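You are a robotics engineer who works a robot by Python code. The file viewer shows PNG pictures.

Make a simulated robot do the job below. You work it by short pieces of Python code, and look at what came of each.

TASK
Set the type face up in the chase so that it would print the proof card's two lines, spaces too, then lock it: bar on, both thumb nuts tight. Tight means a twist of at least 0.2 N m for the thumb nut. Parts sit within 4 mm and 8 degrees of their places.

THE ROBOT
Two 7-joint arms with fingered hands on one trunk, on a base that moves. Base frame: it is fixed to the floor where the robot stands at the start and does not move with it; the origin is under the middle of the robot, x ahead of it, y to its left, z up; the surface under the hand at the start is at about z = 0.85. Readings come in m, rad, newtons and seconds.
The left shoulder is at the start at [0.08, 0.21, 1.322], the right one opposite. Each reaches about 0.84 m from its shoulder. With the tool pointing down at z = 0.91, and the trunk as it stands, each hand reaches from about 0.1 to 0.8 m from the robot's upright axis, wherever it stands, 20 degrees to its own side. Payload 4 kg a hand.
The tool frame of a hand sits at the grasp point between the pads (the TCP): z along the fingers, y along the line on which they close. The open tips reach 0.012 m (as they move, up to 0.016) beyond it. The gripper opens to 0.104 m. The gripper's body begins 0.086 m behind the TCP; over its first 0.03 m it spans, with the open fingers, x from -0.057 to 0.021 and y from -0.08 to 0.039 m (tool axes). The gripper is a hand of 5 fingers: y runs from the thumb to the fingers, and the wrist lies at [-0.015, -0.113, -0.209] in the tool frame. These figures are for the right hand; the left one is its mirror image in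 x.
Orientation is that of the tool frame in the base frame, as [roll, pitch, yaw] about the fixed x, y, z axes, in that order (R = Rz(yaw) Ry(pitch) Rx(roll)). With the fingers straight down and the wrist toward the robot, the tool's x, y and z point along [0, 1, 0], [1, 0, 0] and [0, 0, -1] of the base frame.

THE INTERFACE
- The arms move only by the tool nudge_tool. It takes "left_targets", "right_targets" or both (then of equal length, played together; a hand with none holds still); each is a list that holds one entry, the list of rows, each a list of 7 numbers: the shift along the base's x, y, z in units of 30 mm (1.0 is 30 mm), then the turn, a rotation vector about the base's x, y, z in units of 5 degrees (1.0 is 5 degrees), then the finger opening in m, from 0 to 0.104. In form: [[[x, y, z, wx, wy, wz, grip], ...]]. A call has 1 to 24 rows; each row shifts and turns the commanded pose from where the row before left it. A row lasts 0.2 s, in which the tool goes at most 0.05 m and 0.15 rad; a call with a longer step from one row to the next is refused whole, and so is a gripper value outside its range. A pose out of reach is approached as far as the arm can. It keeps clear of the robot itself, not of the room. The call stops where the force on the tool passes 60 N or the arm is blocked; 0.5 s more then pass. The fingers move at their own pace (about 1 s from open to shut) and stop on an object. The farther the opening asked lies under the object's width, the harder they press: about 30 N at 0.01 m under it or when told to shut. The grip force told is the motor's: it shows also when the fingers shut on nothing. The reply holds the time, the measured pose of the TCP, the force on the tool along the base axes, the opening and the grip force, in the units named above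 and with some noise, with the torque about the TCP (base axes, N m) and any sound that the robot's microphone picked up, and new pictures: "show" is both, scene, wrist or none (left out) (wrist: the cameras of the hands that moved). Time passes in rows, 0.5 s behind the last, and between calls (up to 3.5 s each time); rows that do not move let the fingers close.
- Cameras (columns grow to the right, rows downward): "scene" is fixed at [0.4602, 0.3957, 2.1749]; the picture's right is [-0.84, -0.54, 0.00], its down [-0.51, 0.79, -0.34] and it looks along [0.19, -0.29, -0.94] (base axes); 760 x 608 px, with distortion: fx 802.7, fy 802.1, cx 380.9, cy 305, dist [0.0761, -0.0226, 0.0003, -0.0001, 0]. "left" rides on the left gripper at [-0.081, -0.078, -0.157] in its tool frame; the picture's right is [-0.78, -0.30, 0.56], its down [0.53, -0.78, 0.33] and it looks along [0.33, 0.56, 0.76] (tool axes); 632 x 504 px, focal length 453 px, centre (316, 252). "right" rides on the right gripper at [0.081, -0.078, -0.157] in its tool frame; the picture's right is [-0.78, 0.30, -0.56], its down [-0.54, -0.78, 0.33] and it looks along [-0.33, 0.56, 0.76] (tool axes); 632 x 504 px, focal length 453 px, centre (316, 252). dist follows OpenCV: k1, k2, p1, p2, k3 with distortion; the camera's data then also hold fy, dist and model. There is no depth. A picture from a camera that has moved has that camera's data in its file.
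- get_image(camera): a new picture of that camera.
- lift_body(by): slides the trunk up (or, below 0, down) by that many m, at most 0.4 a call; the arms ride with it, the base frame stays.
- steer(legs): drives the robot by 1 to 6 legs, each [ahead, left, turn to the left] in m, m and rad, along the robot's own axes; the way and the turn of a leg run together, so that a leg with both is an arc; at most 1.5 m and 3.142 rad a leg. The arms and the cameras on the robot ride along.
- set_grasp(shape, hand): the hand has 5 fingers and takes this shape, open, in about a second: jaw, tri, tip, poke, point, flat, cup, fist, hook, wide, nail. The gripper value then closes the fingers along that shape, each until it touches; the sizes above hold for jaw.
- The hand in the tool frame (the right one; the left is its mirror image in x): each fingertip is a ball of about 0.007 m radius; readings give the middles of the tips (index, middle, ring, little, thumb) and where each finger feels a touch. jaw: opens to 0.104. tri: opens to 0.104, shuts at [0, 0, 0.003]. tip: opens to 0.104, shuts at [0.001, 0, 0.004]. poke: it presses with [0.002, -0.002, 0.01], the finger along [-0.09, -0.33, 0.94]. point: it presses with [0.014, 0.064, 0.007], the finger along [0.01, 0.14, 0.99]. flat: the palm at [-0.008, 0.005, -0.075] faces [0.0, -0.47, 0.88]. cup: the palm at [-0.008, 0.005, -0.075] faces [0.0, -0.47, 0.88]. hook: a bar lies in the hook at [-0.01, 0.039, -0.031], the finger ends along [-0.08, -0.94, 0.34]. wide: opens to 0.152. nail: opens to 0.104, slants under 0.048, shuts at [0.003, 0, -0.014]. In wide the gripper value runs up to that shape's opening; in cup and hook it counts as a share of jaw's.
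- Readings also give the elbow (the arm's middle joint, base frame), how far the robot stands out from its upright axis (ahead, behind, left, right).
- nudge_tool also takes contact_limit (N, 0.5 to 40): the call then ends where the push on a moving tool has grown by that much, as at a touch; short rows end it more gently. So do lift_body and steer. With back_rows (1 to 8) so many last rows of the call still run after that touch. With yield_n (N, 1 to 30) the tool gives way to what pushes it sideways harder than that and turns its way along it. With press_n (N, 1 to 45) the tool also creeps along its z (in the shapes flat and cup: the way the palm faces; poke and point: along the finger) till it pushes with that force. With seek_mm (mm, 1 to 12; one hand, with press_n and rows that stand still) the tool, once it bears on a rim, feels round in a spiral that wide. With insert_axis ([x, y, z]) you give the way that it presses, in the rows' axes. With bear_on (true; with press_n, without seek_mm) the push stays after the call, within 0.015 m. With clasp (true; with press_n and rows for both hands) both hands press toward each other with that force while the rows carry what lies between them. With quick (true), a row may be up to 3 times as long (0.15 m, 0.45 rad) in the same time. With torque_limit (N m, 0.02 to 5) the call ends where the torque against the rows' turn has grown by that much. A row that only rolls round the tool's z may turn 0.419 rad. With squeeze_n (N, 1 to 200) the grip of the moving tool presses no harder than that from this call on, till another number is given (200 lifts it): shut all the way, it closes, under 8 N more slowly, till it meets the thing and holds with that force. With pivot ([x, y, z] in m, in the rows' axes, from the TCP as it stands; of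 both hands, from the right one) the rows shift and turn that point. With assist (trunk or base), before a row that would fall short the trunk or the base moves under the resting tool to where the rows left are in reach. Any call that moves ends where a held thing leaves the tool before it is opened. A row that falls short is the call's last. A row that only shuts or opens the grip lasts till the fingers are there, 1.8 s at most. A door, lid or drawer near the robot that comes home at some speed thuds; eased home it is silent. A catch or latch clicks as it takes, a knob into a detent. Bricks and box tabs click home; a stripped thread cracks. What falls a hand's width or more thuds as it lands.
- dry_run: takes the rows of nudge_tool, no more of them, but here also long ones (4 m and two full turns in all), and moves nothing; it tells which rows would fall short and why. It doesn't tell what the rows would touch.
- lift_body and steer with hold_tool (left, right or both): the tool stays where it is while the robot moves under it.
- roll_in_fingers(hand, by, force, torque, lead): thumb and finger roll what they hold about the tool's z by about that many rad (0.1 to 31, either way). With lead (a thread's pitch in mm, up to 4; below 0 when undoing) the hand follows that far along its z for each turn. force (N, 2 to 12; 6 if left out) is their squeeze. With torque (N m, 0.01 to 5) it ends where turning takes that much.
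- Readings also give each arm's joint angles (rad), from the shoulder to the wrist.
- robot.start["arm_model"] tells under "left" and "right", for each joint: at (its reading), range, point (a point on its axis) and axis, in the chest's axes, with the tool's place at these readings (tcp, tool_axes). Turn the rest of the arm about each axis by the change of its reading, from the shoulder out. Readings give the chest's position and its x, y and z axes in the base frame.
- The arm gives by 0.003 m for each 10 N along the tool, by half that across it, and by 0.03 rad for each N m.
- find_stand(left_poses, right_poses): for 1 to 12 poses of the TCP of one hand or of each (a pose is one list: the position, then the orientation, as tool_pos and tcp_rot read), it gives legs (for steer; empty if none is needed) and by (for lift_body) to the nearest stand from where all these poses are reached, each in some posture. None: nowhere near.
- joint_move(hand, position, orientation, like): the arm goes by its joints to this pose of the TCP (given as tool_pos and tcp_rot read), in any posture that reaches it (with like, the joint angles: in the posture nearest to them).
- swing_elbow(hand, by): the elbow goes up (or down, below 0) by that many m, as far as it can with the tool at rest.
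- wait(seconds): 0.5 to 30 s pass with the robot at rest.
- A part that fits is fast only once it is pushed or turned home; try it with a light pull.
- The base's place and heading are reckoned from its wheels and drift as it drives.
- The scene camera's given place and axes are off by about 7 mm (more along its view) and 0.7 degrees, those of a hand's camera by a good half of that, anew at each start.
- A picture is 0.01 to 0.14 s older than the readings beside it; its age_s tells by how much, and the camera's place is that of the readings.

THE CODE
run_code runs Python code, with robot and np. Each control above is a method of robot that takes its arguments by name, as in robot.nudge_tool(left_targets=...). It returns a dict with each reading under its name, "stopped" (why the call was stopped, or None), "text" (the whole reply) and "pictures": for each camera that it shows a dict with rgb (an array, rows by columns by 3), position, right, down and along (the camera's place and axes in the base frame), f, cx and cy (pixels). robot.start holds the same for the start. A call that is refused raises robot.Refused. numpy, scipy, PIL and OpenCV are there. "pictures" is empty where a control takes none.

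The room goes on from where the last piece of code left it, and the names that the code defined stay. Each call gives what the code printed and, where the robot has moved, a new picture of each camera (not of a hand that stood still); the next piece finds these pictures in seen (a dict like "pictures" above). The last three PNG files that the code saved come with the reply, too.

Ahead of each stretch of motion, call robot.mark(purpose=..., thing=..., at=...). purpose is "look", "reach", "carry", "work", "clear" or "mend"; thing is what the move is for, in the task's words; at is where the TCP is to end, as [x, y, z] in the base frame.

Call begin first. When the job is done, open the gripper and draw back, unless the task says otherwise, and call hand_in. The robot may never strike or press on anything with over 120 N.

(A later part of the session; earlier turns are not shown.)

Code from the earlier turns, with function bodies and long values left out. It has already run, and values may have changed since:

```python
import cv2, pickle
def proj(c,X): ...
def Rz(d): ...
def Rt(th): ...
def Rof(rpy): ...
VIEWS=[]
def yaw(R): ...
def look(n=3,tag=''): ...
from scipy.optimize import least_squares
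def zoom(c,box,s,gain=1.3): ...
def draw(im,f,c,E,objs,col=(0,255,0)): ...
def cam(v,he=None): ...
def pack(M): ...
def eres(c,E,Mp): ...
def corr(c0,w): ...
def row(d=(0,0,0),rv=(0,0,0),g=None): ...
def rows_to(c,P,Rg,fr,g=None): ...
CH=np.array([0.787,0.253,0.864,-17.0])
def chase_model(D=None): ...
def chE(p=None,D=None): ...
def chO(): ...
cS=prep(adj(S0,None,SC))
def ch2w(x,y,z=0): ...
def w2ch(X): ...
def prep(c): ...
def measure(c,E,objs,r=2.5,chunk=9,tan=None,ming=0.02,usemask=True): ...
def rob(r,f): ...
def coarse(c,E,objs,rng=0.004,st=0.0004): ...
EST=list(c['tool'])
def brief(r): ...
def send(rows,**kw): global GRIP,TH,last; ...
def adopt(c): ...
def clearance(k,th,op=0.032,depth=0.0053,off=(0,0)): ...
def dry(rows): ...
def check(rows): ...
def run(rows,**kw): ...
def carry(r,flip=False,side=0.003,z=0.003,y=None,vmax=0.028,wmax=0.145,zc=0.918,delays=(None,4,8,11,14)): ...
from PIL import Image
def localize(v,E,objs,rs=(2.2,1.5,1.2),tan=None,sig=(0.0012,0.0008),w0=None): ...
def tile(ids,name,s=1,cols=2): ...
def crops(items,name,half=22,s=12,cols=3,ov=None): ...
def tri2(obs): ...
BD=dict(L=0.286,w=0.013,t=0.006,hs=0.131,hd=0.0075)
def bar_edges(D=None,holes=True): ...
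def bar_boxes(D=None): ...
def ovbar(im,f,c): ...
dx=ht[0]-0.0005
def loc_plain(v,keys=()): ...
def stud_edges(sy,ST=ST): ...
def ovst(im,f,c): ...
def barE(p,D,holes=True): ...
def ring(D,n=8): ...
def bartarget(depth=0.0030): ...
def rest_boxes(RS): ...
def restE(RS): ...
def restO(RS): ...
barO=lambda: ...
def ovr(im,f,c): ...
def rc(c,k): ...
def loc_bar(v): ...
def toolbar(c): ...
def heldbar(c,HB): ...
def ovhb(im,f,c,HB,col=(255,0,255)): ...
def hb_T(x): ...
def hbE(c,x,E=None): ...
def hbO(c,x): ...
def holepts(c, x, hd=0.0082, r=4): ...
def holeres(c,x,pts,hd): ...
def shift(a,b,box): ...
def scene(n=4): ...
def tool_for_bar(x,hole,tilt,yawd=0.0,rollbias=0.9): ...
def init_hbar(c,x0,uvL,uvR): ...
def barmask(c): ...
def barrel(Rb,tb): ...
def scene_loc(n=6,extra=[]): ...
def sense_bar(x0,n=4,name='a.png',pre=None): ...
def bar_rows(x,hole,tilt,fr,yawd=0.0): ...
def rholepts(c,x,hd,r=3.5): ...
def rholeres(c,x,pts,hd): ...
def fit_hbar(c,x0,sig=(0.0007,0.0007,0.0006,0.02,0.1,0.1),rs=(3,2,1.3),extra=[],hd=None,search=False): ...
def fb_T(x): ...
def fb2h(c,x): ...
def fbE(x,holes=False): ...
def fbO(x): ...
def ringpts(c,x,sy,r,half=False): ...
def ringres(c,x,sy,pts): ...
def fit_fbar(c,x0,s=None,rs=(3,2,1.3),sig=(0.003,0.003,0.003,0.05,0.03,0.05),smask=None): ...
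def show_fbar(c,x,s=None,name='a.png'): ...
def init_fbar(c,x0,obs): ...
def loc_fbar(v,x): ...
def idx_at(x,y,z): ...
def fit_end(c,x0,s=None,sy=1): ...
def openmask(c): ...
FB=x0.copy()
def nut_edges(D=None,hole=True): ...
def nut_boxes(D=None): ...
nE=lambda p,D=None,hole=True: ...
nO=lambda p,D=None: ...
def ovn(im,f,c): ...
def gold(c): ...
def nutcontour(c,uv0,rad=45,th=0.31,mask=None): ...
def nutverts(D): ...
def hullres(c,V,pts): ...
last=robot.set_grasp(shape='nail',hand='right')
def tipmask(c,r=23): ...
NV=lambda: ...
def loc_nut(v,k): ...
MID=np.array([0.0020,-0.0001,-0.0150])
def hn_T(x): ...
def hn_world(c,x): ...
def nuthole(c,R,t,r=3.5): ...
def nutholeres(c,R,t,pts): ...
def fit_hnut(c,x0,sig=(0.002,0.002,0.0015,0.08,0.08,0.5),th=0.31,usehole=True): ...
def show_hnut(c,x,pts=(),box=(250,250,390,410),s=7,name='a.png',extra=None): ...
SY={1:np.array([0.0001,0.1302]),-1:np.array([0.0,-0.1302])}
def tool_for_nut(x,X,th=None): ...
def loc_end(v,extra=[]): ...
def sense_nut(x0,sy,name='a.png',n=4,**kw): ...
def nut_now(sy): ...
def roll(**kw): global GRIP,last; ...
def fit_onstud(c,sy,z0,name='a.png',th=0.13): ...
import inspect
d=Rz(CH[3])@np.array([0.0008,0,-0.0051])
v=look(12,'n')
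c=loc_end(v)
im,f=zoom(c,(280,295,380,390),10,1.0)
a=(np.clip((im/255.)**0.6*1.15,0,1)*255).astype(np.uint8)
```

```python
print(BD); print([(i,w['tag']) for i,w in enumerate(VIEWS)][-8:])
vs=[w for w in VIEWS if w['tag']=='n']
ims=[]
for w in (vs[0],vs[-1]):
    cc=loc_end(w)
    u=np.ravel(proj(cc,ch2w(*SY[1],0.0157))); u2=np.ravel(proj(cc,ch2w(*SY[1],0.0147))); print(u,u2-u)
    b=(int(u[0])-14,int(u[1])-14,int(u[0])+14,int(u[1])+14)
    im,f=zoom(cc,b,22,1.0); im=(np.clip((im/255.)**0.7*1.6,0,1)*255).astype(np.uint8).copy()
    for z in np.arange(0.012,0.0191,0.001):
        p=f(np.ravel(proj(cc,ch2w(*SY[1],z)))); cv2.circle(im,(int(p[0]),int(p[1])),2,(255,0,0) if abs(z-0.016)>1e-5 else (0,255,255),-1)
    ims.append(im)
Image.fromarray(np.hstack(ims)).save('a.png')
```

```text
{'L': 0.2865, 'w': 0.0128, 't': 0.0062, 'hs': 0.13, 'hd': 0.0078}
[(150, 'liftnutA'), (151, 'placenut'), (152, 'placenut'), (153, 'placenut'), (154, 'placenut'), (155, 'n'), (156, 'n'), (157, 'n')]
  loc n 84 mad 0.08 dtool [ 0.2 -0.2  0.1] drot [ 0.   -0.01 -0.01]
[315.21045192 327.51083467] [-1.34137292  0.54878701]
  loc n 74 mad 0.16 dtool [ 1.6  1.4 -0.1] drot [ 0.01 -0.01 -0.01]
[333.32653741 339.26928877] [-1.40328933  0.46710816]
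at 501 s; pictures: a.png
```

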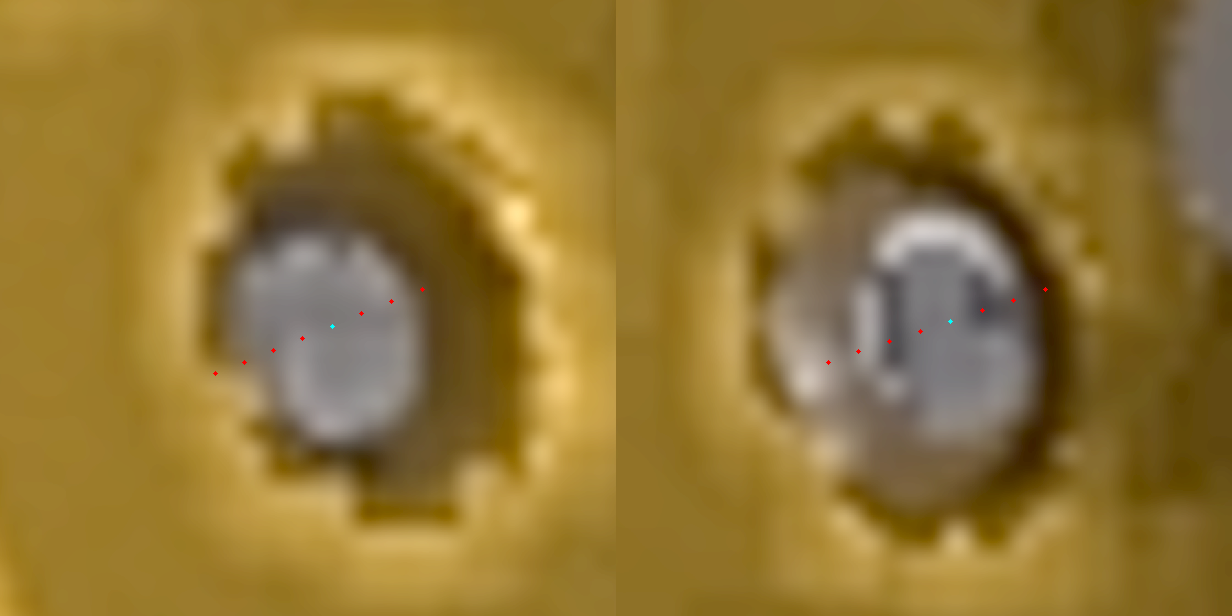

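```python
adopt(c)
R=Rt(CH[3]+15); P=ch2w(*SY[1],0.012)-R@MID
robot.mark(purpose='work',thing='thumb nut',at=[float(a) for a in P])
rows=rows_to({'tool':EST},P,R,[(0.25,0.1),(0.4,0.3),(0.25,0.4),(0.1,0.2)],g=0.034)
check(rows); send(rows)
v=look(3,'n'); c=loc_end(v); adopt(c); x=fit_onstud(c,1,0.007)
print((P-EST[0])*1000)
```

```text
moved-vs-told [ 1.1  2.  -1.1] [ 0.01 -0.   -0.01]
  t 501.9 F [-0.2, -0.2, 0.3] w 0.0341 gf 0.0 stop None q [0.25, 0.37, -1.02, 1.43, -0.26, -1.31, 1.12]
  loc n 95 mad 0.22 dtool [2.5 1.  0. ] drot [ 0.01 -0.02 -0.03]
  moved-vs-told [1.  1.3 0.7] [-0.02 -0.07 -0.4 ]
  on stud: z 7.53 heading 0.4 scale 0.986 mad 0.32 96
  tips in chase [array([24. ,  7.5, 11.4]), array([-23.2,  -6.1,  12.5])]
[-1.0407044  -1.28064382 -0.68172107]
at 502 s; pictures: scene, right, a.png
```

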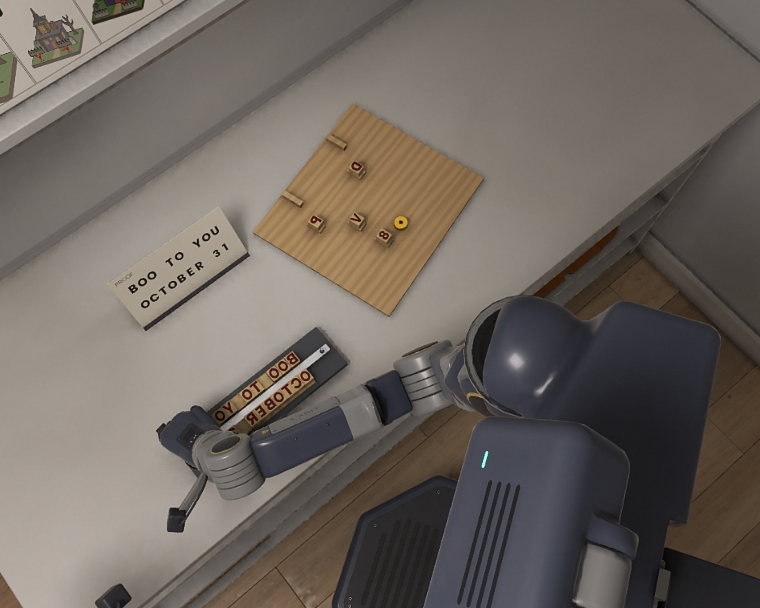

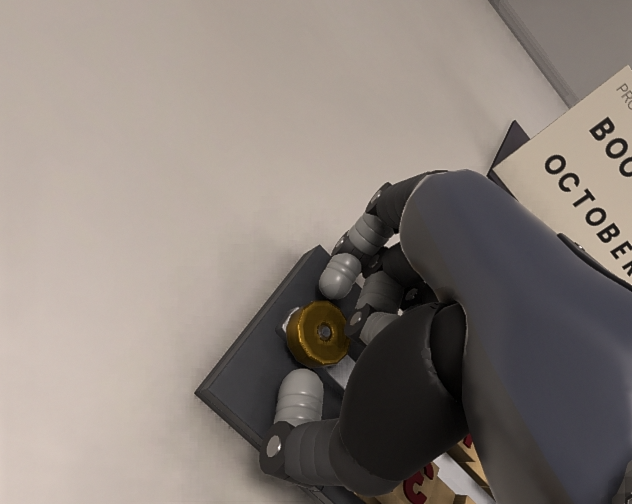

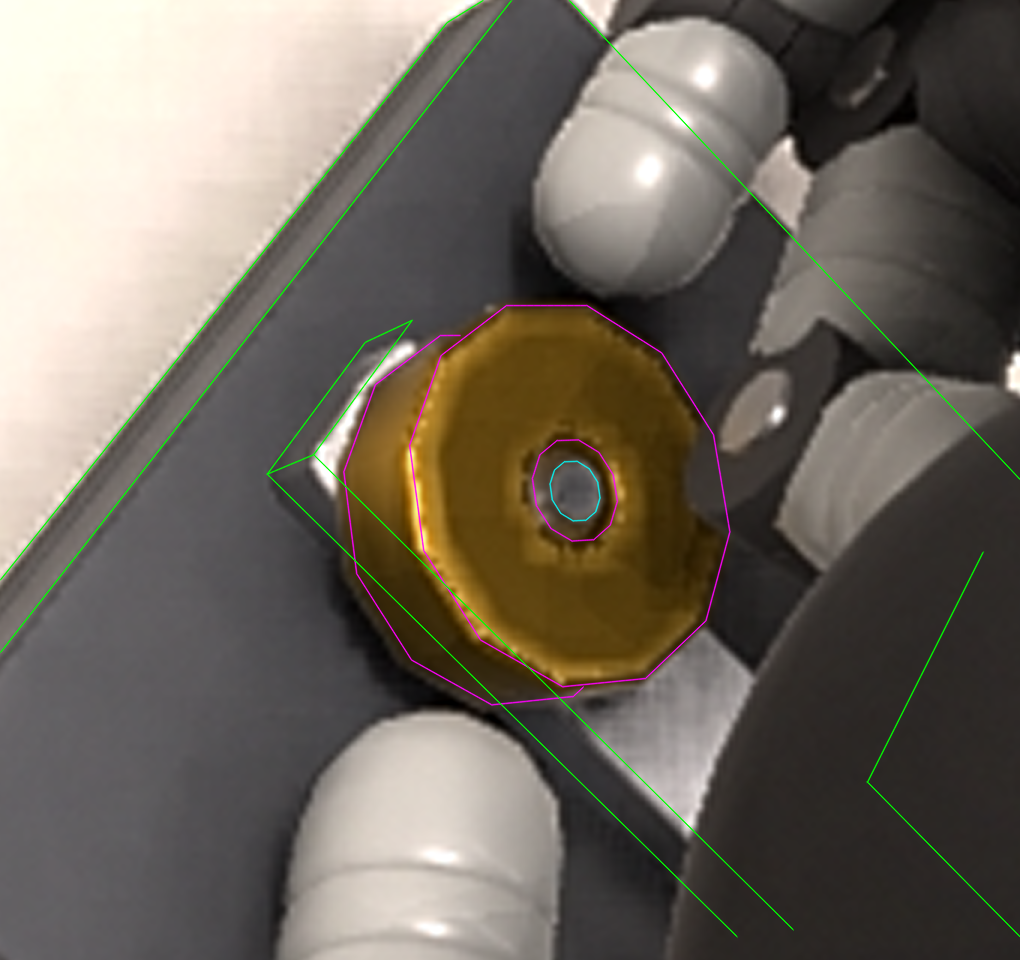

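```python
d=(P-EST[0])*[1,1,0]
send([row(d,g=0.030),row(g=0.008),row(),row(),row()][:2]+[row(g=0.008)]*3,squeeze_n=20)
print(last['right_moment'],last['right_fingertips'][0],last['right_fingertips'][4],last.get('right_touch'))
print(last['text'])
v=look(3,'n'); c=loc_end(v); adopt(c); x=fit_onstud(c,1,0.007)
```

```text
t 504.0 F [1.4, 1.9, 0.3] w 0.0202 gf 8.4 stop None q [0.26, 0.36, -1.02, 1.43, -0.26, -1.31, 1.11]
  > right_mean force: [0.99, 1.42, 0.07]
[0.01, -0.04, 0.03] [0.0023, 0.0184, -0.0142] [0.0028, -0.0175, -0.0149] [[0.0013, 0.0132, -0.0133], None, None, None, [0.0023, -0.0129, -0.0161]]
t: 504.0
left_tool_pos: [0.7543, 0.6497, 1.0745]
left_tcp_rot: [-3.138, 0.001, 1.823]
left_wrist_force: [-0.3, 0.0, -0.3]
left_mean force: [0.24, 0.23, 0.03]
left_moment: [0.0, -0.01, 0.01]
left_gripper_width: 0.1037
left_gripper_force: 0.1
left_shape: jaw
left_fingertips: [[-0.0055, 0.0591, 0.003], [0.0118, 0.0592, 0.004], [0.0273, 0.0607, 0.0003], [0.0426, 0.0575, -0.0189], [-0.0002, -0.0588, 0.0018]]
left_joint angles: [0.115, 0.494, -0.019, 1.916, 0.068, -1.766, -0.059]
left_elbow: [0.4623, 0.5731, 1.0508]
right_tool_pos: [0.8198, 0.369, 0.8626]
right_tcp_rot: [-3.141, 0.0, 1.52]
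right_wrist_force: [1.4, 1.9, 0.3]
right_mean force: [0.99, 1.42, 0.07]
right_moment: [0.01, -0.04, 0.03]
right_gripper_width: 0.0202
right_gripper_force: 8.4
right_shape: nail
right_fingertips: [[0.0023, 0.0184, -0.0142], [-0.0088, -0.0037, -0.0561], [-0.0251, -0.0072, -0.0643], [-0.0365, -0.0069, -0.0694], [0.0028, -0.0175, -0.0149]]
right_touch: [[0.0013, 0.0132, -0.0133], -, -, -, [0.0023, -0.0129, -0.0161]]
right_joint angles: [0.258, 0.363, -1.021, 1.433, -0.265, -1.312, 1.114]
right_elbow: [0.5474, 0.1055, 1.0394]
right joints allow a turn about the tool's z of: [2.094, -3.142]
trunk travel left (down, up): [-0.697, 0.143]
robot x, y, heading: [0.3223, 0.3038, 0.256]
stands out: [0.581, 0.27, 0.288, 0.321]
chest position: [0.326, 0.306, 1.3214]
chest axes: [[0.9683, 0.2498, -0.0026], [-0.2498, 0.9683, -0.0004], [0.0024, 0.0011, 1.0]]
  loc n 95 mad 0.25 dtool [ 0.5  0.3 -0.2] drot [ 0.   -0.01 -0.04]
  moved-vs-told [ 0.4  0.  -1.2] [-0.04 -0.02  0.08]
  on stud: z 7.12 heading 29.6 scale 0.984 mad 0.27 61
  tips in chase [array([18.2,  5.1, 10.7]), array([-16.7,  -3.5,  11.4])]
at 504 s; pictures: scene, right, a.png
```

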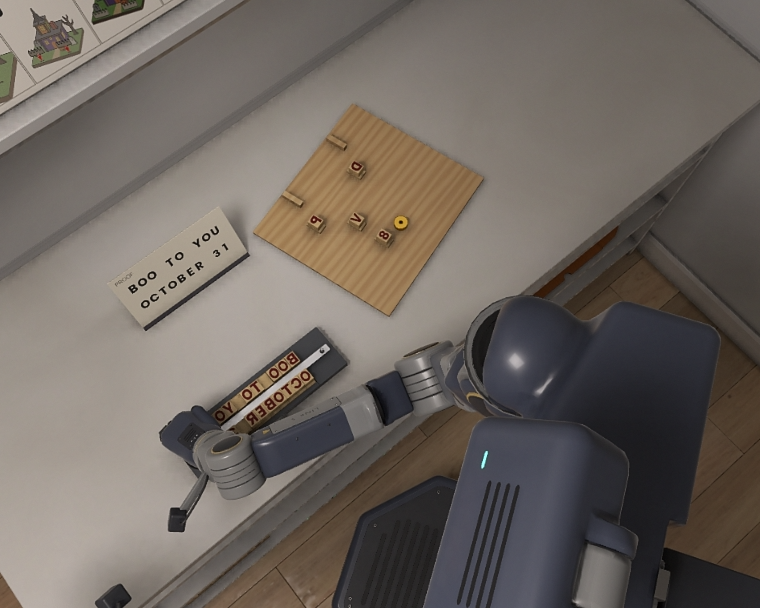

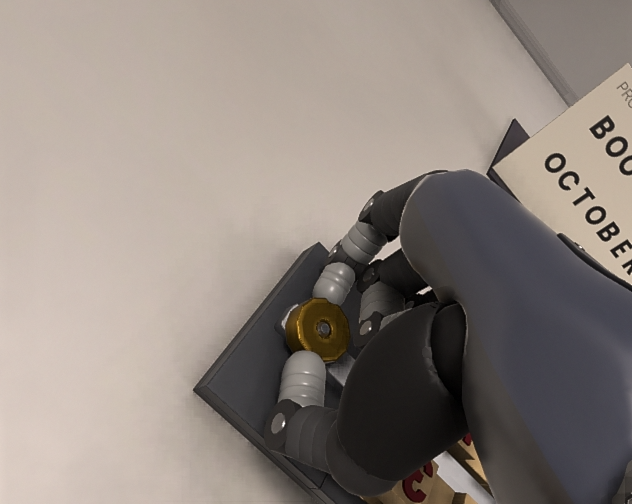

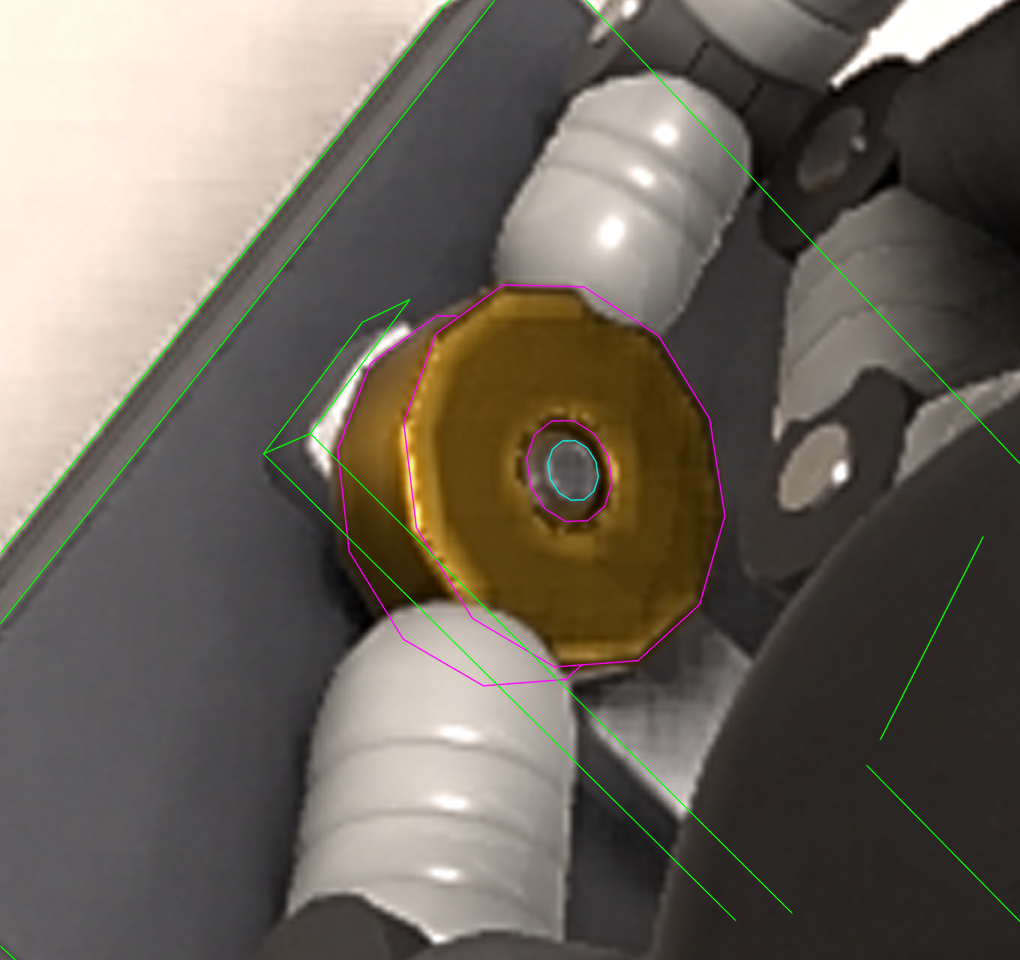

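```python
def twist(sy,deg=1.0,n=24,lim=0.3,sq=25,pre=2):
    piv=ch2w(*SY[sy],0.011)-EST[0]; p0=EST[0].copy(); y0=yaw(Rof(last['right_tcp_rot']))
    rows=[row(g=0.0)]*pre+[row(rv=(0,0,-np.radians(deg)),g=0.0) for _ in range(n-pre)]
    send(rows,torque_limit=lim,squeeze_n=sq,pivot=[float(a) for a in piv])
    print('  turned',round(yaw(Rof(last['right_tcp_rot']))-y0,1),'M',last['right_moment'],'tips',last['right_fingertips'][0],last['right_fingertips'][4],last.get('right_touch'))
twist(1)
v=look(4,'n'); c=loc_end(v); adopt(c); x=fit_onstud(c,1,0.007)
```

```text
t 510.2 F [4.3, 8.9, -0.4] w 0.0114 gf 25.1 stop None q [0.04, 0.48, -0.94, 1.3, -0.26, -1.56, 1.52]
  turned -21.4 M [-0.04, 0.18, 0.21] tips [0.003, 0.013, -0.0141] [0.0035, -0.0135, -0.0156] [[0.0001, 0.0097, -0.0138], None, None, None, [0.0034, -0.0084, -0.0093]]
  loc n 52 mad 0.25 dtool [2.8 0.3 0.3] drot [-0.   -0.02 -0.01]
  moved-vs-told [0.6 2.9 0.2] [0.07 0.13 0.74]
  on stud: z 8.69 heading 21.2 scale 1.07 mad 1.15 39
  tips in chase [array([14. ,  2.7, 10.8]), array([-12.2,   6.2,  12.3])]
at 510 s; pictures: scene, right, a.png
```

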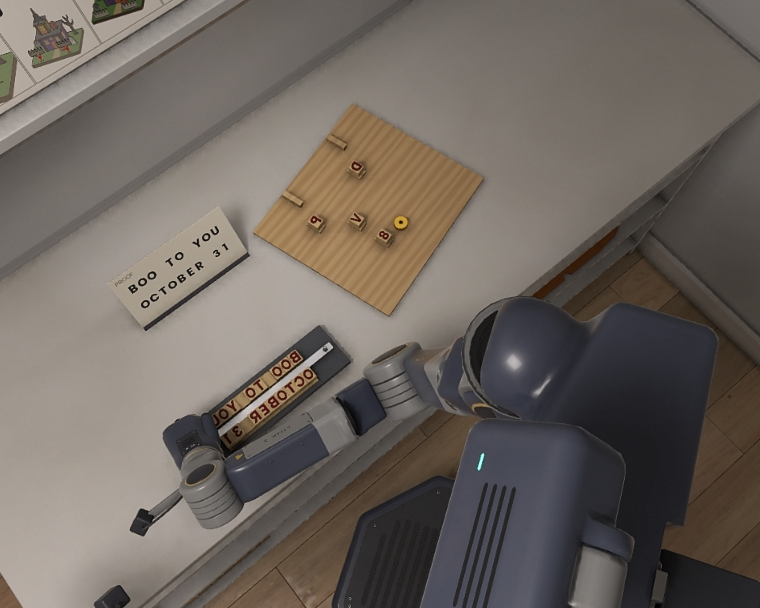

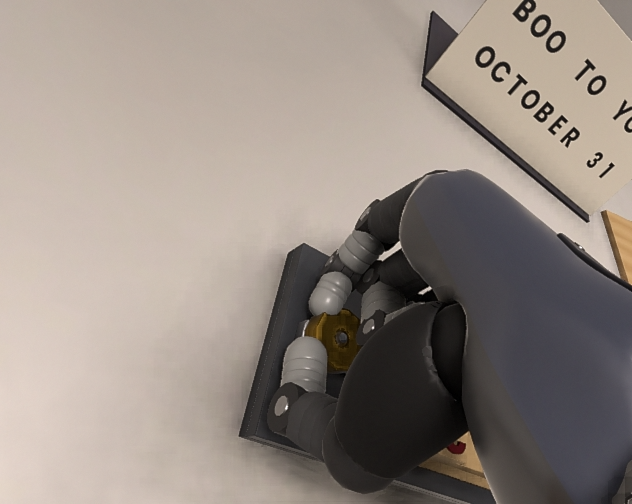

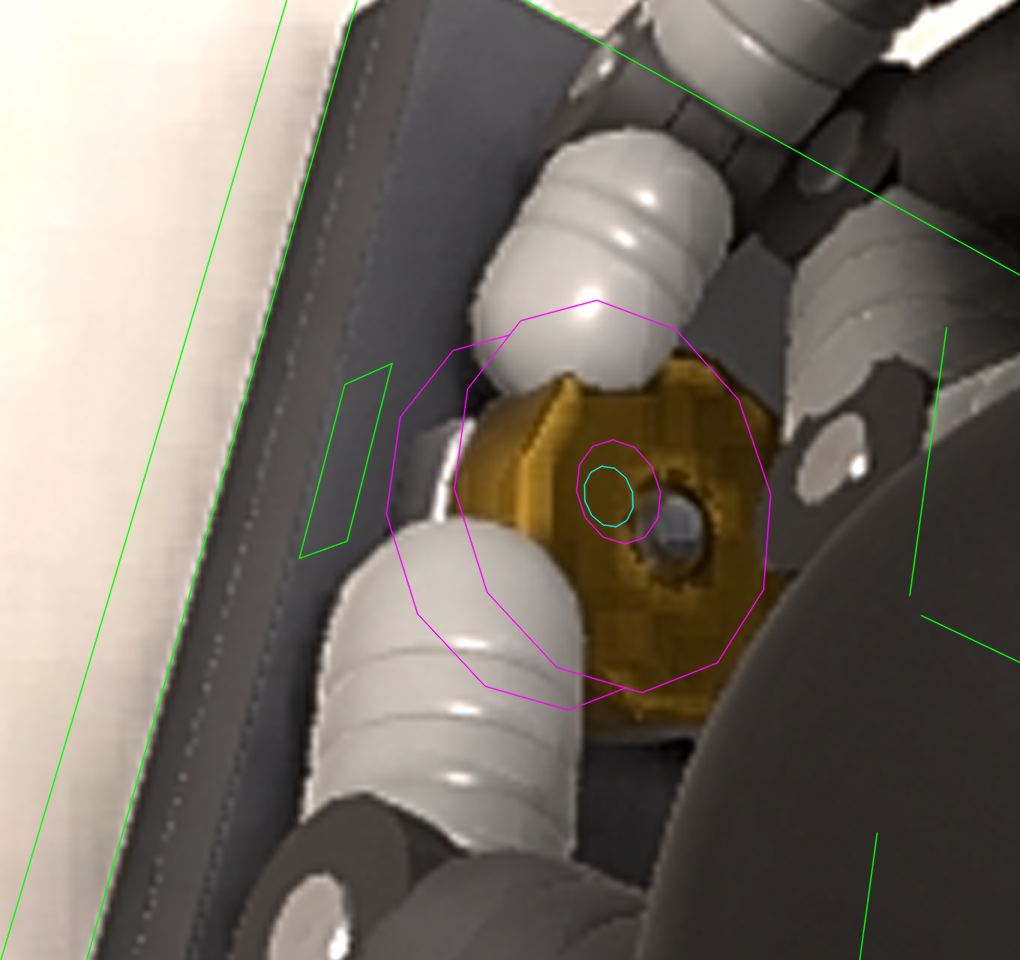

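```python
robot.mark(purpose='mend',thing='thumb nut',at=[float(a) for a in last['right_tool_pos']])
send([row(g=0.05)])
print(last['right_moment'],last['robot x, y, heading'] if 'robot x, y, heading' in last else None)
v=look(6,'n'); c0=cam(v)
```

```text
t 512.7 F [-0.3, -0.2, -0.9] w 0.0499 gf 0.2 stop None q [0.04, 0.48, -0.94, 1.29, -0.26, -1.56, 1.52]
  > right_mean force: [0.8, 1.11, 0.0]
[-0.03, -0.02, 0.03] [0.3223, 0.3038, 0.256]
at 513 s; pictures: scene, right
```

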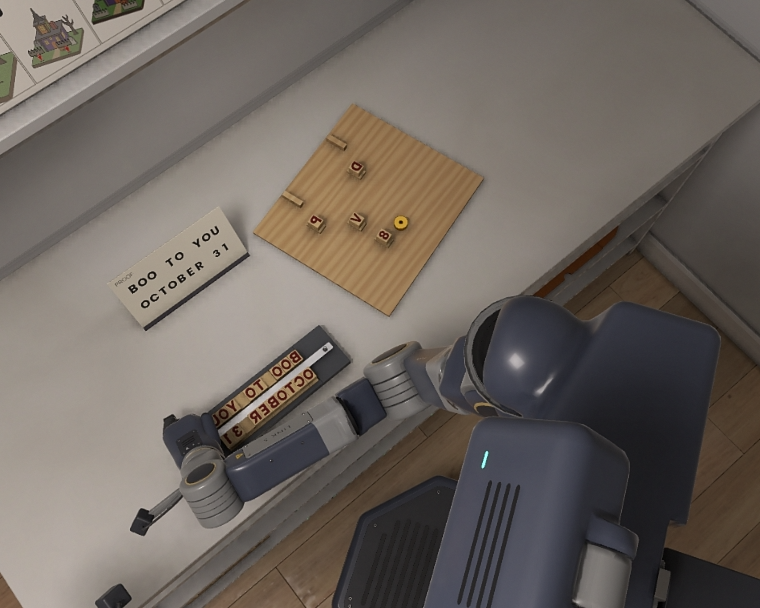

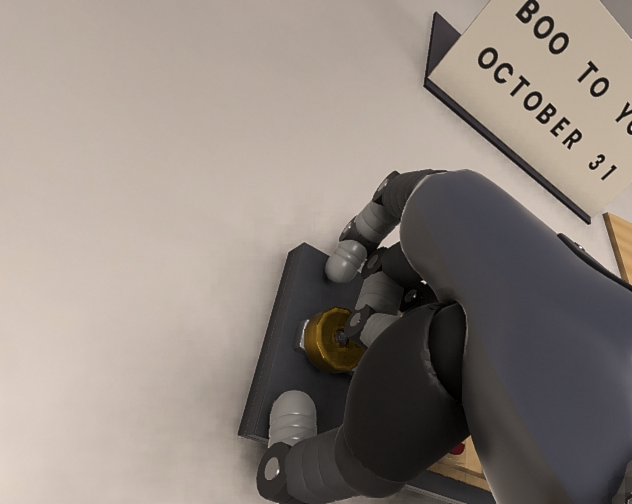

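```python
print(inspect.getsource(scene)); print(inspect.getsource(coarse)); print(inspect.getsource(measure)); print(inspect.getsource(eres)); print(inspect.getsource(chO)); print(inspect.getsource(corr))
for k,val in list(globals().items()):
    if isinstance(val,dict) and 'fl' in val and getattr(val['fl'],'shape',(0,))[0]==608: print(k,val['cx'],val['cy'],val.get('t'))
s0=scene(8); print(s0['cx'],s0['cy'])
```

```text
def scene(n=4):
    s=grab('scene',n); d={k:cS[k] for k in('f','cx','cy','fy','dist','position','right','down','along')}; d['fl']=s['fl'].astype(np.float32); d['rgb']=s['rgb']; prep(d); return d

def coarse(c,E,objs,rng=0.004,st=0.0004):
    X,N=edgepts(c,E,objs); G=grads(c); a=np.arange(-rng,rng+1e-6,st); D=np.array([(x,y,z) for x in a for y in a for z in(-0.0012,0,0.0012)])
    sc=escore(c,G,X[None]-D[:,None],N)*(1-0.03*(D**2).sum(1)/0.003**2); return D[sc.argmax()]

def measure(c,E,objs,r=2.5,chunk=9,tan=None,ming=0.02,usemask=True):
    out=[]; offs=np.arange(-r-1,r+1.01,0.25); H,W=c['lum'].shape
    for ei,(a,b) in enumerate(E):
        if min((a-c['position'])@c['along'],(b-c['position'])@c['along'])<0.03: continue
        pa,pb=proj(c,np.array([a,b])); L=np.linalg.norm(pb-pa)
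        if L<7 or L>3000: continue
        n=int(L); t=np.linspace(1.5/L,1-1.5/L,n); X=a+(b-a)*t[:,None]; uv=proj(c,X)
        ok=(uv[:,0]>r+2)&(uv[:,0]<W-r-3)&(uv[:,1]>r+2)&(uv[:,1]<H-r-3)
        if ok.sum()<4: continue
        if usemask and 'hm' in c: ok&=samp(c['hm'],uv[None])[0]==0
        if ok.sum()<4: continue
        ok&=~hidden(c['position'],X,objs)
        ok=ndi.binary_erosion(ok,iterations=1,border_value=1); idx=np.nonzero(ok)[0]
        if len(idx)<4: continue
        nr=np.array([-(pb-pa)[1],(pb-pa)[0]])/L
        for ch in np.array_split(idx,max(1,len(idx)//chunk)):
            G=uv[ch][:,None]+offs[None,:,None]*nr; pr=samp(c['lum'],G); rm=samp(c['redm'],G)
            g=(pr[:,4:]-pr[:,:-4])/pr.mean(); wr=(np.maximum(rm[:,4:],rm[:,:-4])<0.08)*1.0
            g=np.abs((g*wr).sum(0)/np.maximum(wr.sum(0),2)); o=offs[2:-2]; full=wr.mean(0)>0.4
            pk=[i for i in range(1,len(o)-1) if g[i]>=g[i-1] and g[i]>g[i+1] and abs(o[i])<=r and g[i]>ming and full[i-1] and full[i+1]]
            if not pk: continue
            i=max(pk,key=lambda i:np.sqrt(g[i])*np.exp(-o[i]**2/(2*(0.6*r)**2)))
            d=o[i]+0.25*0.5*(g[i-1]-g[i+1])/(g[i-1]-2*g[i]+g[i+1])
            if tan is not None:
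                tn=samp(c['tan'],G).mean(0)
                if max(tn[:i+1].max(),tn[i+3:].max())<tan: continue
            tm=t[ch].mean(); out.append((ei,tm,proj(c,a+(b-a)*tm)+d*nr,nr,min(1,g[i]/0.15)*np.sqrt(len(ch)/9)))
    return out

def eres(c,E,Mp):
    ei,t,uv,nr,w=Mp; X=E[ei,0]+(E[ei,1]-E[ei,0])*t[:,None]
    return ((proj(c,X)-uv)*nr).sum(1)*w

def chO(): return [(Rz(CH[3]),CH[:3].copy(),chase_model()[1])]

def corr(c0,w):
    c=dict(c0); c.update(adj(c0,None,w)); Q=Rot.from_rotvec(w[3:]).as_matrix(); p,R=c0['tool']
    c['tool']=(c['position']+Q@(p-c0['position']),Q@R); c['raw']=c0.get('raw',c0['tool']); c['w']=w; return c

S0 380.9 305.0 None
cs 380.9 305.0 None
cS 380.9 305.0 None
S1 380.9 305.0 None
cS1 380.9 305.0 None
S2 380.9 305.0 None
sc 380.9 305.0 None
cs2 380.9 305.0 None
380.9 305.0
at 513 s; pictures: none, as the robot has not moved
```

```python
CH0=CH.copy()
def scene_fitCH(s,x0,mask=None,objs=None):
    s=dict(s); s['hm']=np.zeros((608,760),np.uint8) if mask is None else mask; x=np.array(x0,float)
    def EE(x): return chE(np.array([CH0[0]+x[0],CH0[1]+x[1],CH0[2],CH0[3]+x[2]]))
    for r in(2.0,1.5,1.2):
        ob=[(Rz(CH0[3]+x[2]),CH0[:3]+[x[0],x[1],0],chase_model()[1])]
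        E=EE(x); outer=[i for i,e in enumerate(chase_model()[0]) if (np.abs(e[:,0]).min()>0.04 or np.abs(e[:,1]).min()>0.14)]
        M=pack(measure(s,E[outer],ob,r,ming=0.08))
        so=least_squares(lambda x:rob(eres(s,EE(x)[outer],M)/0.3,0.8),x+1e-6,x_scale=[1e-3,1e-3,0.3]); x=so.x
    print('  fit',(x[:2]*1000).round(2),round(x[2],2),len(M[0]),np.median(np.abs(so.fun)).round(2)); return x
m=np.zeros((608,760),np.uint8); cv2.fillPoly(m,[np.array([[150,400],[215,405],[228,450],[340,388],[420,330],[420,520],[120,540]])],1)
sA=dict(s0); sA['fl']=cS['fl'].astype(np.float32); sA['rgb']=cS['rgb']
for k in('lum','redm','tan'): sA.pop(k,None)
prep(sA)
xa=scene_fitCH(sA,[0,0,0],m); xb=scene_fitCH(s0,xa+[-0.0015,-0.0045,0],m); dx=xb-xa; print('shift',dx*[1000,1000,1])
im,f=zoom(s0,(160,310,380,470),5,1.5); draw(im,f,s0,chE(np.array([CH0[0]+xb[0],CH0[1]+xb[1],CH0[2],CH0[3]+xb[2]])),[]); Image.fromarray(im).save('a.png')
```

```text
Traceback (most recent call last):
  File "code164", line 15, in <module>
    xa=scene_fitCH(sA,[0,0,0],m); xb=scene_fitCH(s0,xa+[-0.0015,-0.0045,0],m); dx=xb-xa; print('shift',dx*[1000,1000,1])
  File "code164", line 8, in scene_fitCH
    M=pack(measure(s,E[outer],ob,r,ming=0.08))
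           ~~~~~~~^^^^^^^^^^^^^^^^^^^^^^^^^^^
  File "code23", line 9, in measure
    out=[]; offs=np.arange(-r-1,r+1.01,0.25); H,W=c['lum'].shape
                                                  ~^^^^^^^
KeyError: 'lum'
at 513 s; pictures: none, as the robot has not moved
```

```python
sA={k:s0[k] for k in('f','cx','cy','fy','dist','position','right','down','along')}; sA['fl']=cS['fl'].astype(np.float32); sA['rgb']=cS['rgb']; prep(sA)
xa=scene_fitCH(sA,[0,0,0],m); xb=scene_fitCH(s0,xa+[-0.0015,-0.0045,0],m); dx=xb-xa; print('shift',dx*[1000,1000,1])
ims=[]
for s_,x_ in((sA,xa),(s0,xb)):
    im,f=zoom(s_,(160,310,380,470),4,1.5); draw(im,f,s_,chE(np.array([CH0[0]+x_[0],CH0[1]+x_[1],CH0[2],CH0[3]+x_[2]])),[]); ims.append(im)
Image.fromarray(np.vstack(ims)).save('a.png')
```

```text
  fit [ 0.03 -0.56] 0.07 42 0.12
  fit [-3.91 -6.96] 0.65 40 0.07
shift [-3.93805412 -6.40158734  0.58248091]
at 513 s; pictures: a.png
```

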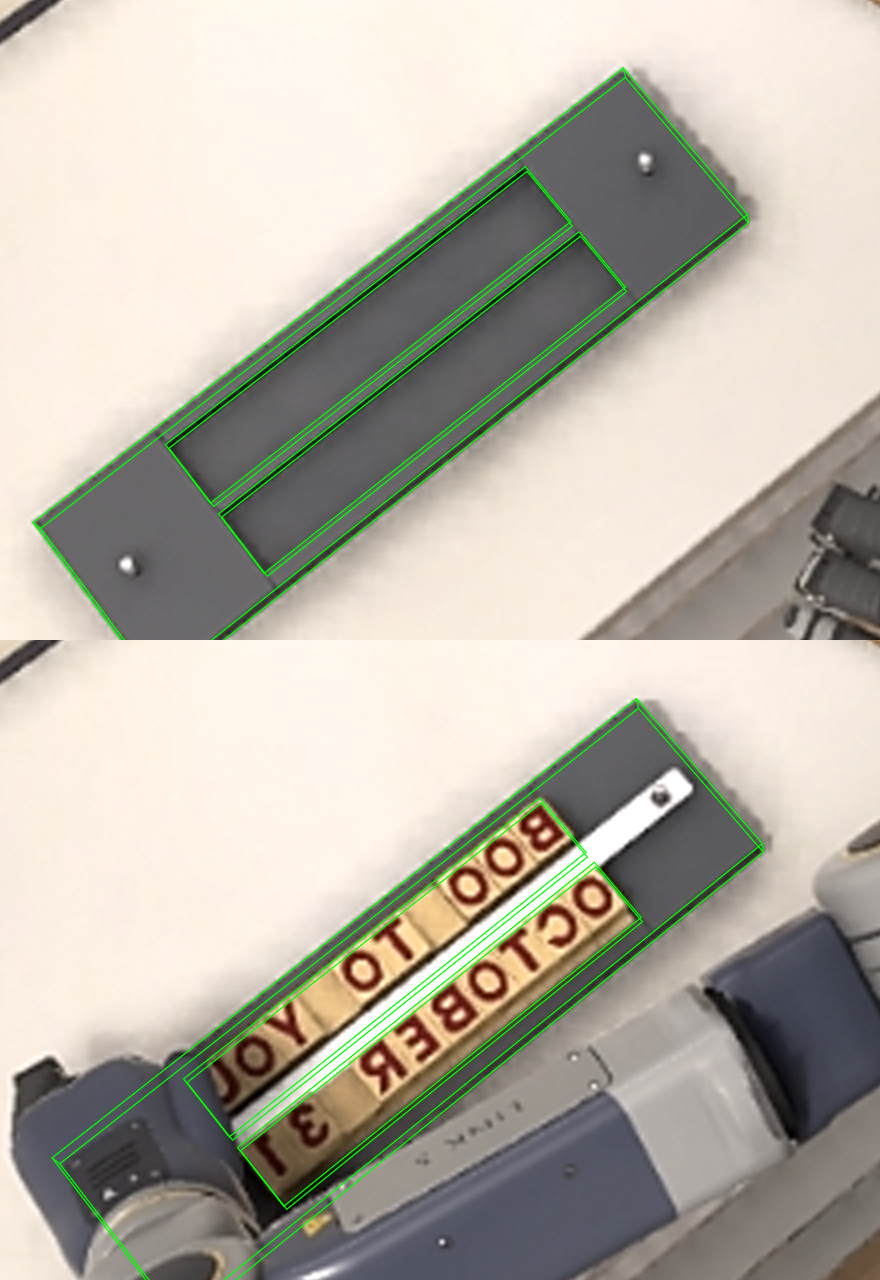

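```python
CH[:]=CH0+[dx[0],dx[1],0,dx[2]]
c=loc_end(v); x=fit_onstud(c,1,0.007)
print(CH, (c['tool'][0]-np.array(last['right_tool_pos']))*1000)
im,f=zoom(c,(290,295,390,390),10,1.0); Image.fromarray((np.clip((im/255.)**0.6*1.15,0,1)*255).astype(np.uint8)).save('b.png')
```

```text
loc n 72 mad 0.06 dtool [ 0.7  0.7 -0.3] drot [ 0. -0.  0.]
  on stud: z 7.19 heading 0.7 scale 0.972 mad 0.29 83
  tips in chase [array([32.3,  4.8,  9.5]), array([-31.8,  11.9,  10.2])]
[  0.77908625   0.24232439   0.86585759 -16.98317836] [ 1.12793994  0.04888667 -1.35569225]
at 513 s; pictures: a.png, b.png
```

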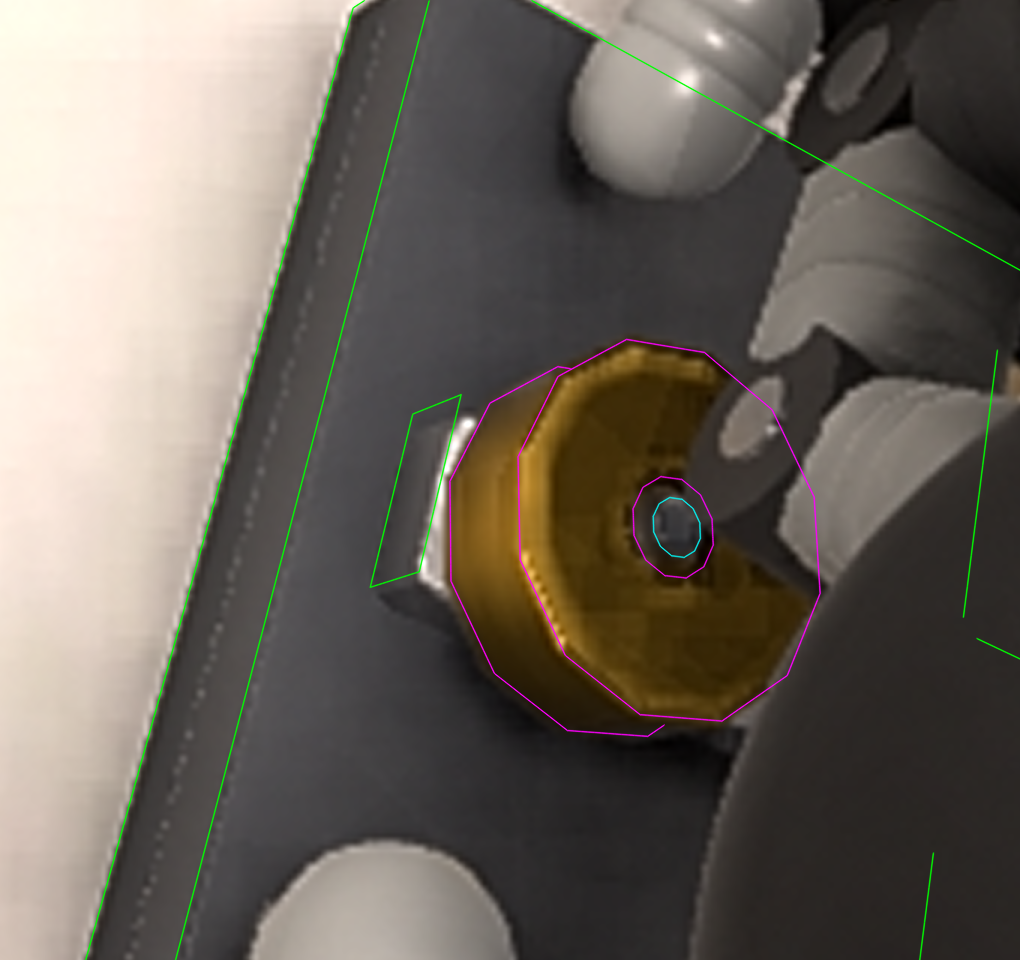

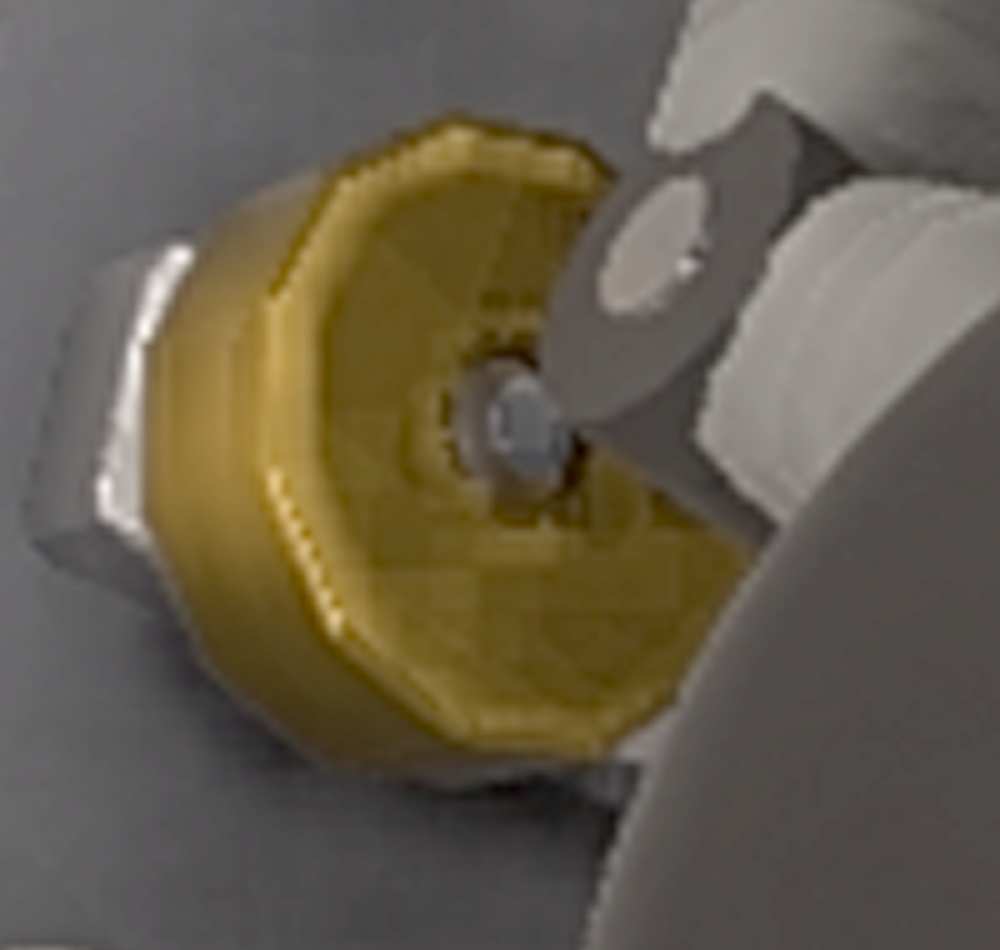

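```python
adopt(c)
R=Rt(CH[3]+10); P=ch2w(*SY[1],0.021)-R@np.array([-0.002,0,0])
robot.mark(purpose='mend',thing='thumb nut',at=[float(a) for a in P-[0,0,0.006]])
rows=rows_to({'tool':EST},P,R,[(0.1,0.25),(0.3,0.4),(0.4,0.25),(0.2,0.1)])
check(rows); send(rows)
last=robot.set_grasp(shape='tri',hand='right'); GRIP=0.104; brief(last); print(last['right_fingertips'])
send([row(g=0.042)])
print(last['right_fingertips'])
v=look(3,'n'); c=loc_end(v); adopt(c); x=fit_onstud(c,1,0.007)
print([((w2ch(EST[0]+EST[1]@t)-np.r_[SY[1],0])*1000).round(1) for t in c['tips']])
```

```text
moved-vs-told [-3.8 -0.5  0.1] [-0.01  0.41  0.35]
  t 514.1 F [-0.2, -0.4, -0.4] w 0.0499 gf 0.0 stop None q [0.22, 0.38, -1.0, 1.49, -0.28, -1.44, 1.18]
  t 515.0 F [0.7, 0.2, 0.2] w 0.0921 gf 0.0 stop None q [0.22, 0.38, -1.0, 1.49, -0.28, -1.44, 1.18]
[[0.0078, 0.0568, 0.0032], [-0.0088, 0.0516, 0.0044], [-0.0256, -0.0074, -0.056], [-0.036, -0.0072, -0.0618], [0.0006, -0.0596, 0.0019]]
  t 516.8 F [-0.6, -0.1, 1.4] w 0.0399 gf 0.1 stop None q [0.22, 0.38, -1.0, 1.49, -0.28, -1.44, 1.18]
  > right_mean force: [-0.28, 0.19, -0.05]
[[0.0089, 0.0285, 0.0036], [-0.0085, 0.0279, 0.004], [-0.0251, -0.0068, -0.0551], [-0.036, -0.0072, -0.0618], [-0.0003, -0.0281, 0.0032]]
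  loc n 121 mad 0.1 dtool [ 0.   1.  -0.8] drot [ 0.01 -0.   -0.01]
  moved-vs-told [ 0.6 -3.4 -0.4] [ 0.14 -0.43 -1.07]
  on stud: z 7.2 heading 28.5 scale 0.98 mad 0.18 96
  tips in chase [array([28. , 12.1, 17.2]), array([-26.4,  -5.8,  17.2])]
[array([28. , 12.1, 17.2]), array([30.2, -5.2, 16.7]), array([ -1.9, -27.2,  75.5]), array([ -0.7, -38.1,  82.2]), array([-26.4,  -5.8,  17.2])]
at 517 s; pictures: scene, right, a.png
```

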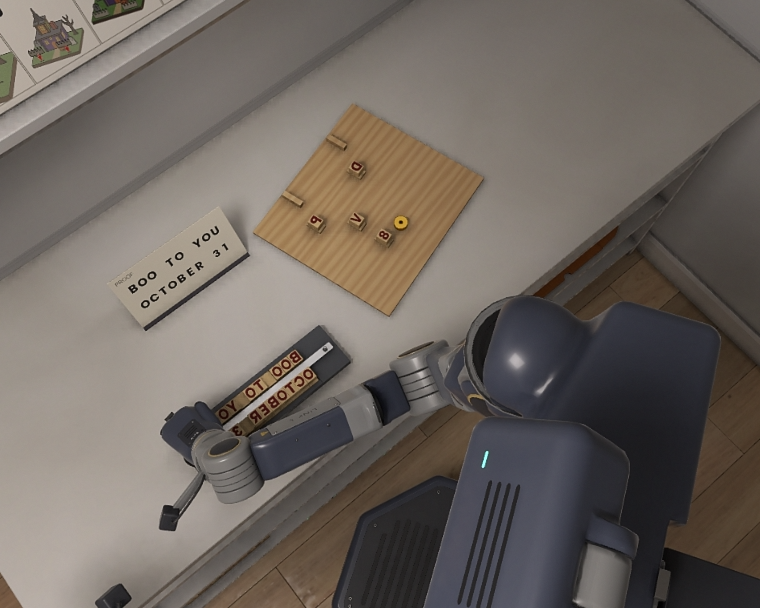

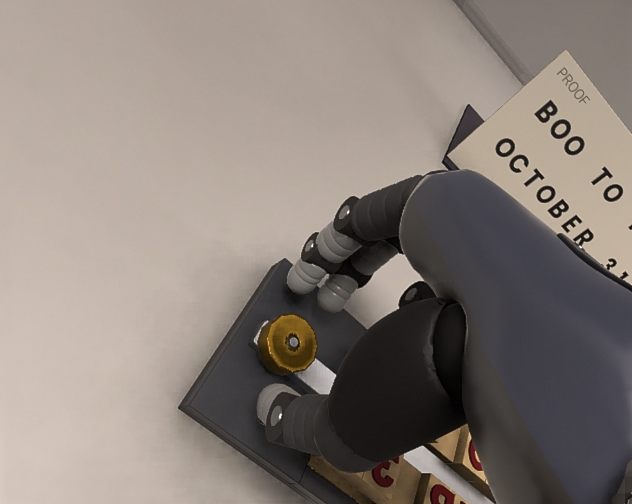

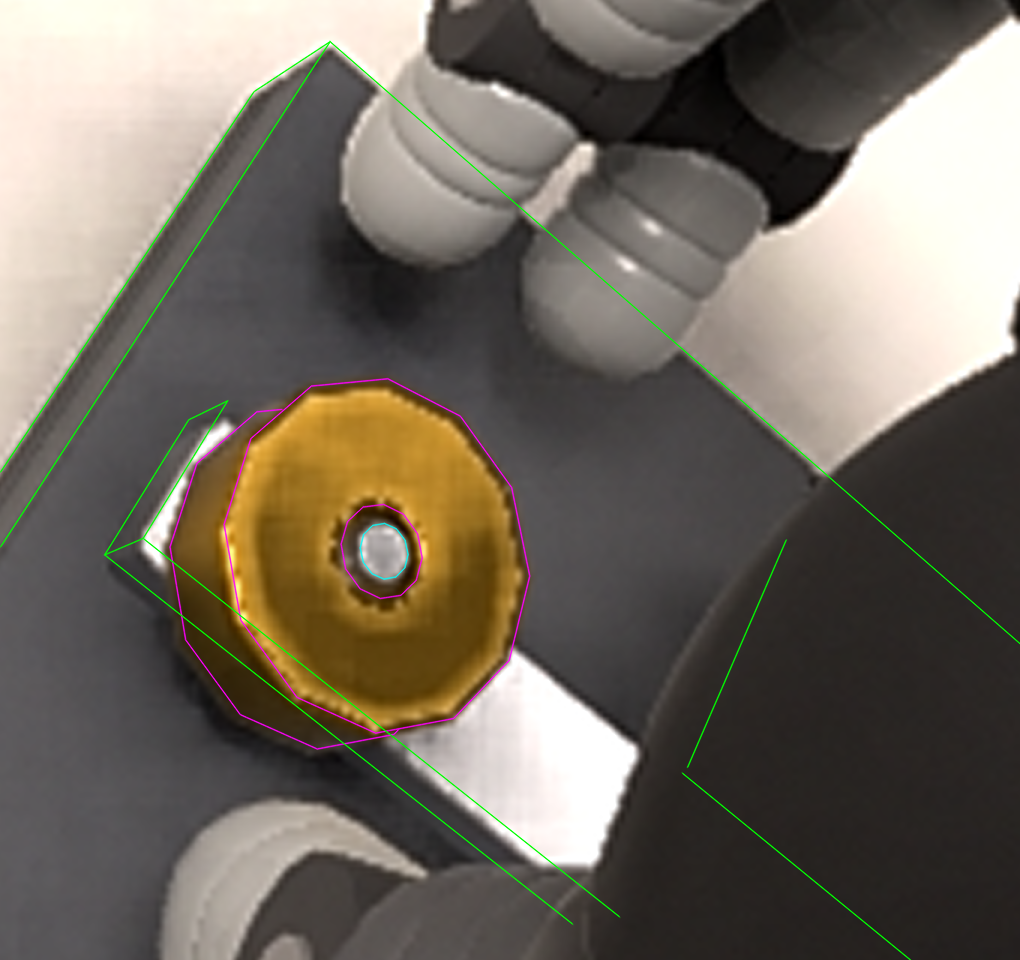

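```python
def tri_center(sy,z=0.0117):
    t=np.array(last['right_fingertips']); m=((t[0]+t[1])/2+t[4])/2; m[1]=0.0008
    return ch2w(*SY[sy],z)-(EST[0]+EST[1]@m)
d=tri_center(1); print(d*1000)
send([row(d*[0.7,0.7,0.5],g=0.038),row(d*[0.3,0.3,0.5],g=0.034),row(g=0.0),row(g=0.0),row(g=0.0),row(g=0.0)],squeeze_n=30)
print('M',last['right_moment'],last['right_fingertips'],last.get('right_touch'))
v=look(3,'n'); c=loc_end(v); adopt(c); x=fit_onstud(c,1,0.007)
print([((w2ch(EST[0]+EST[1]@t)-np.r_[SY[1],0])*1000).round(1) for t in c['tips'][[0,1,4]]])
```

```text
[-1.67471     1.59546614 -5.35686417]
  t 519.2 F [1.8, -0.6, 0.4] w 0.0174 gf 21.2 stop None q [0.22, 0.38, -1.0, 1.48, -0.29, -1.43, 1.19]
  > right_mean force: [1.14, 0.26, -0.22]
M [-0.06, -0.07, -0.04] [[0.0091, 0.0154, 0.0026], [-0.0089, 0.0159, 0.0039], [-0.0248, -0.0065, -0.063], [-0.0352, -0.0073, -0.0676], [0.0008, -0.0147, 0.0019]] [[0.0076, 0.0116, 0.0032], [-0.0067, 0.0119, 0.0038], None, None, [0.0005, -0.0115, 0.0016]]
  loc n 115 mad 0.08 dtool [-0.8 -1.  -0.7] drot [ 0.01  0.   -0.01]
  moved-vs-told [-0.1 -0.5 -0.6] [-0.01 -0.03 -0.06]
  on stud: z 7.28 heading 28.4 scale 0.977 mad 0.23 57
  tips in chase [array([13.1, 10.8, 12.1]), array([-15.4,  -2.1,  12.6])]
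[array([13.1, 10.8, 12.1]), array([16.4, -6.9, 10.8]), array([-15.4,  -2.1,  12.6])]
at 519 s; pictures: scene, right, a.png
```

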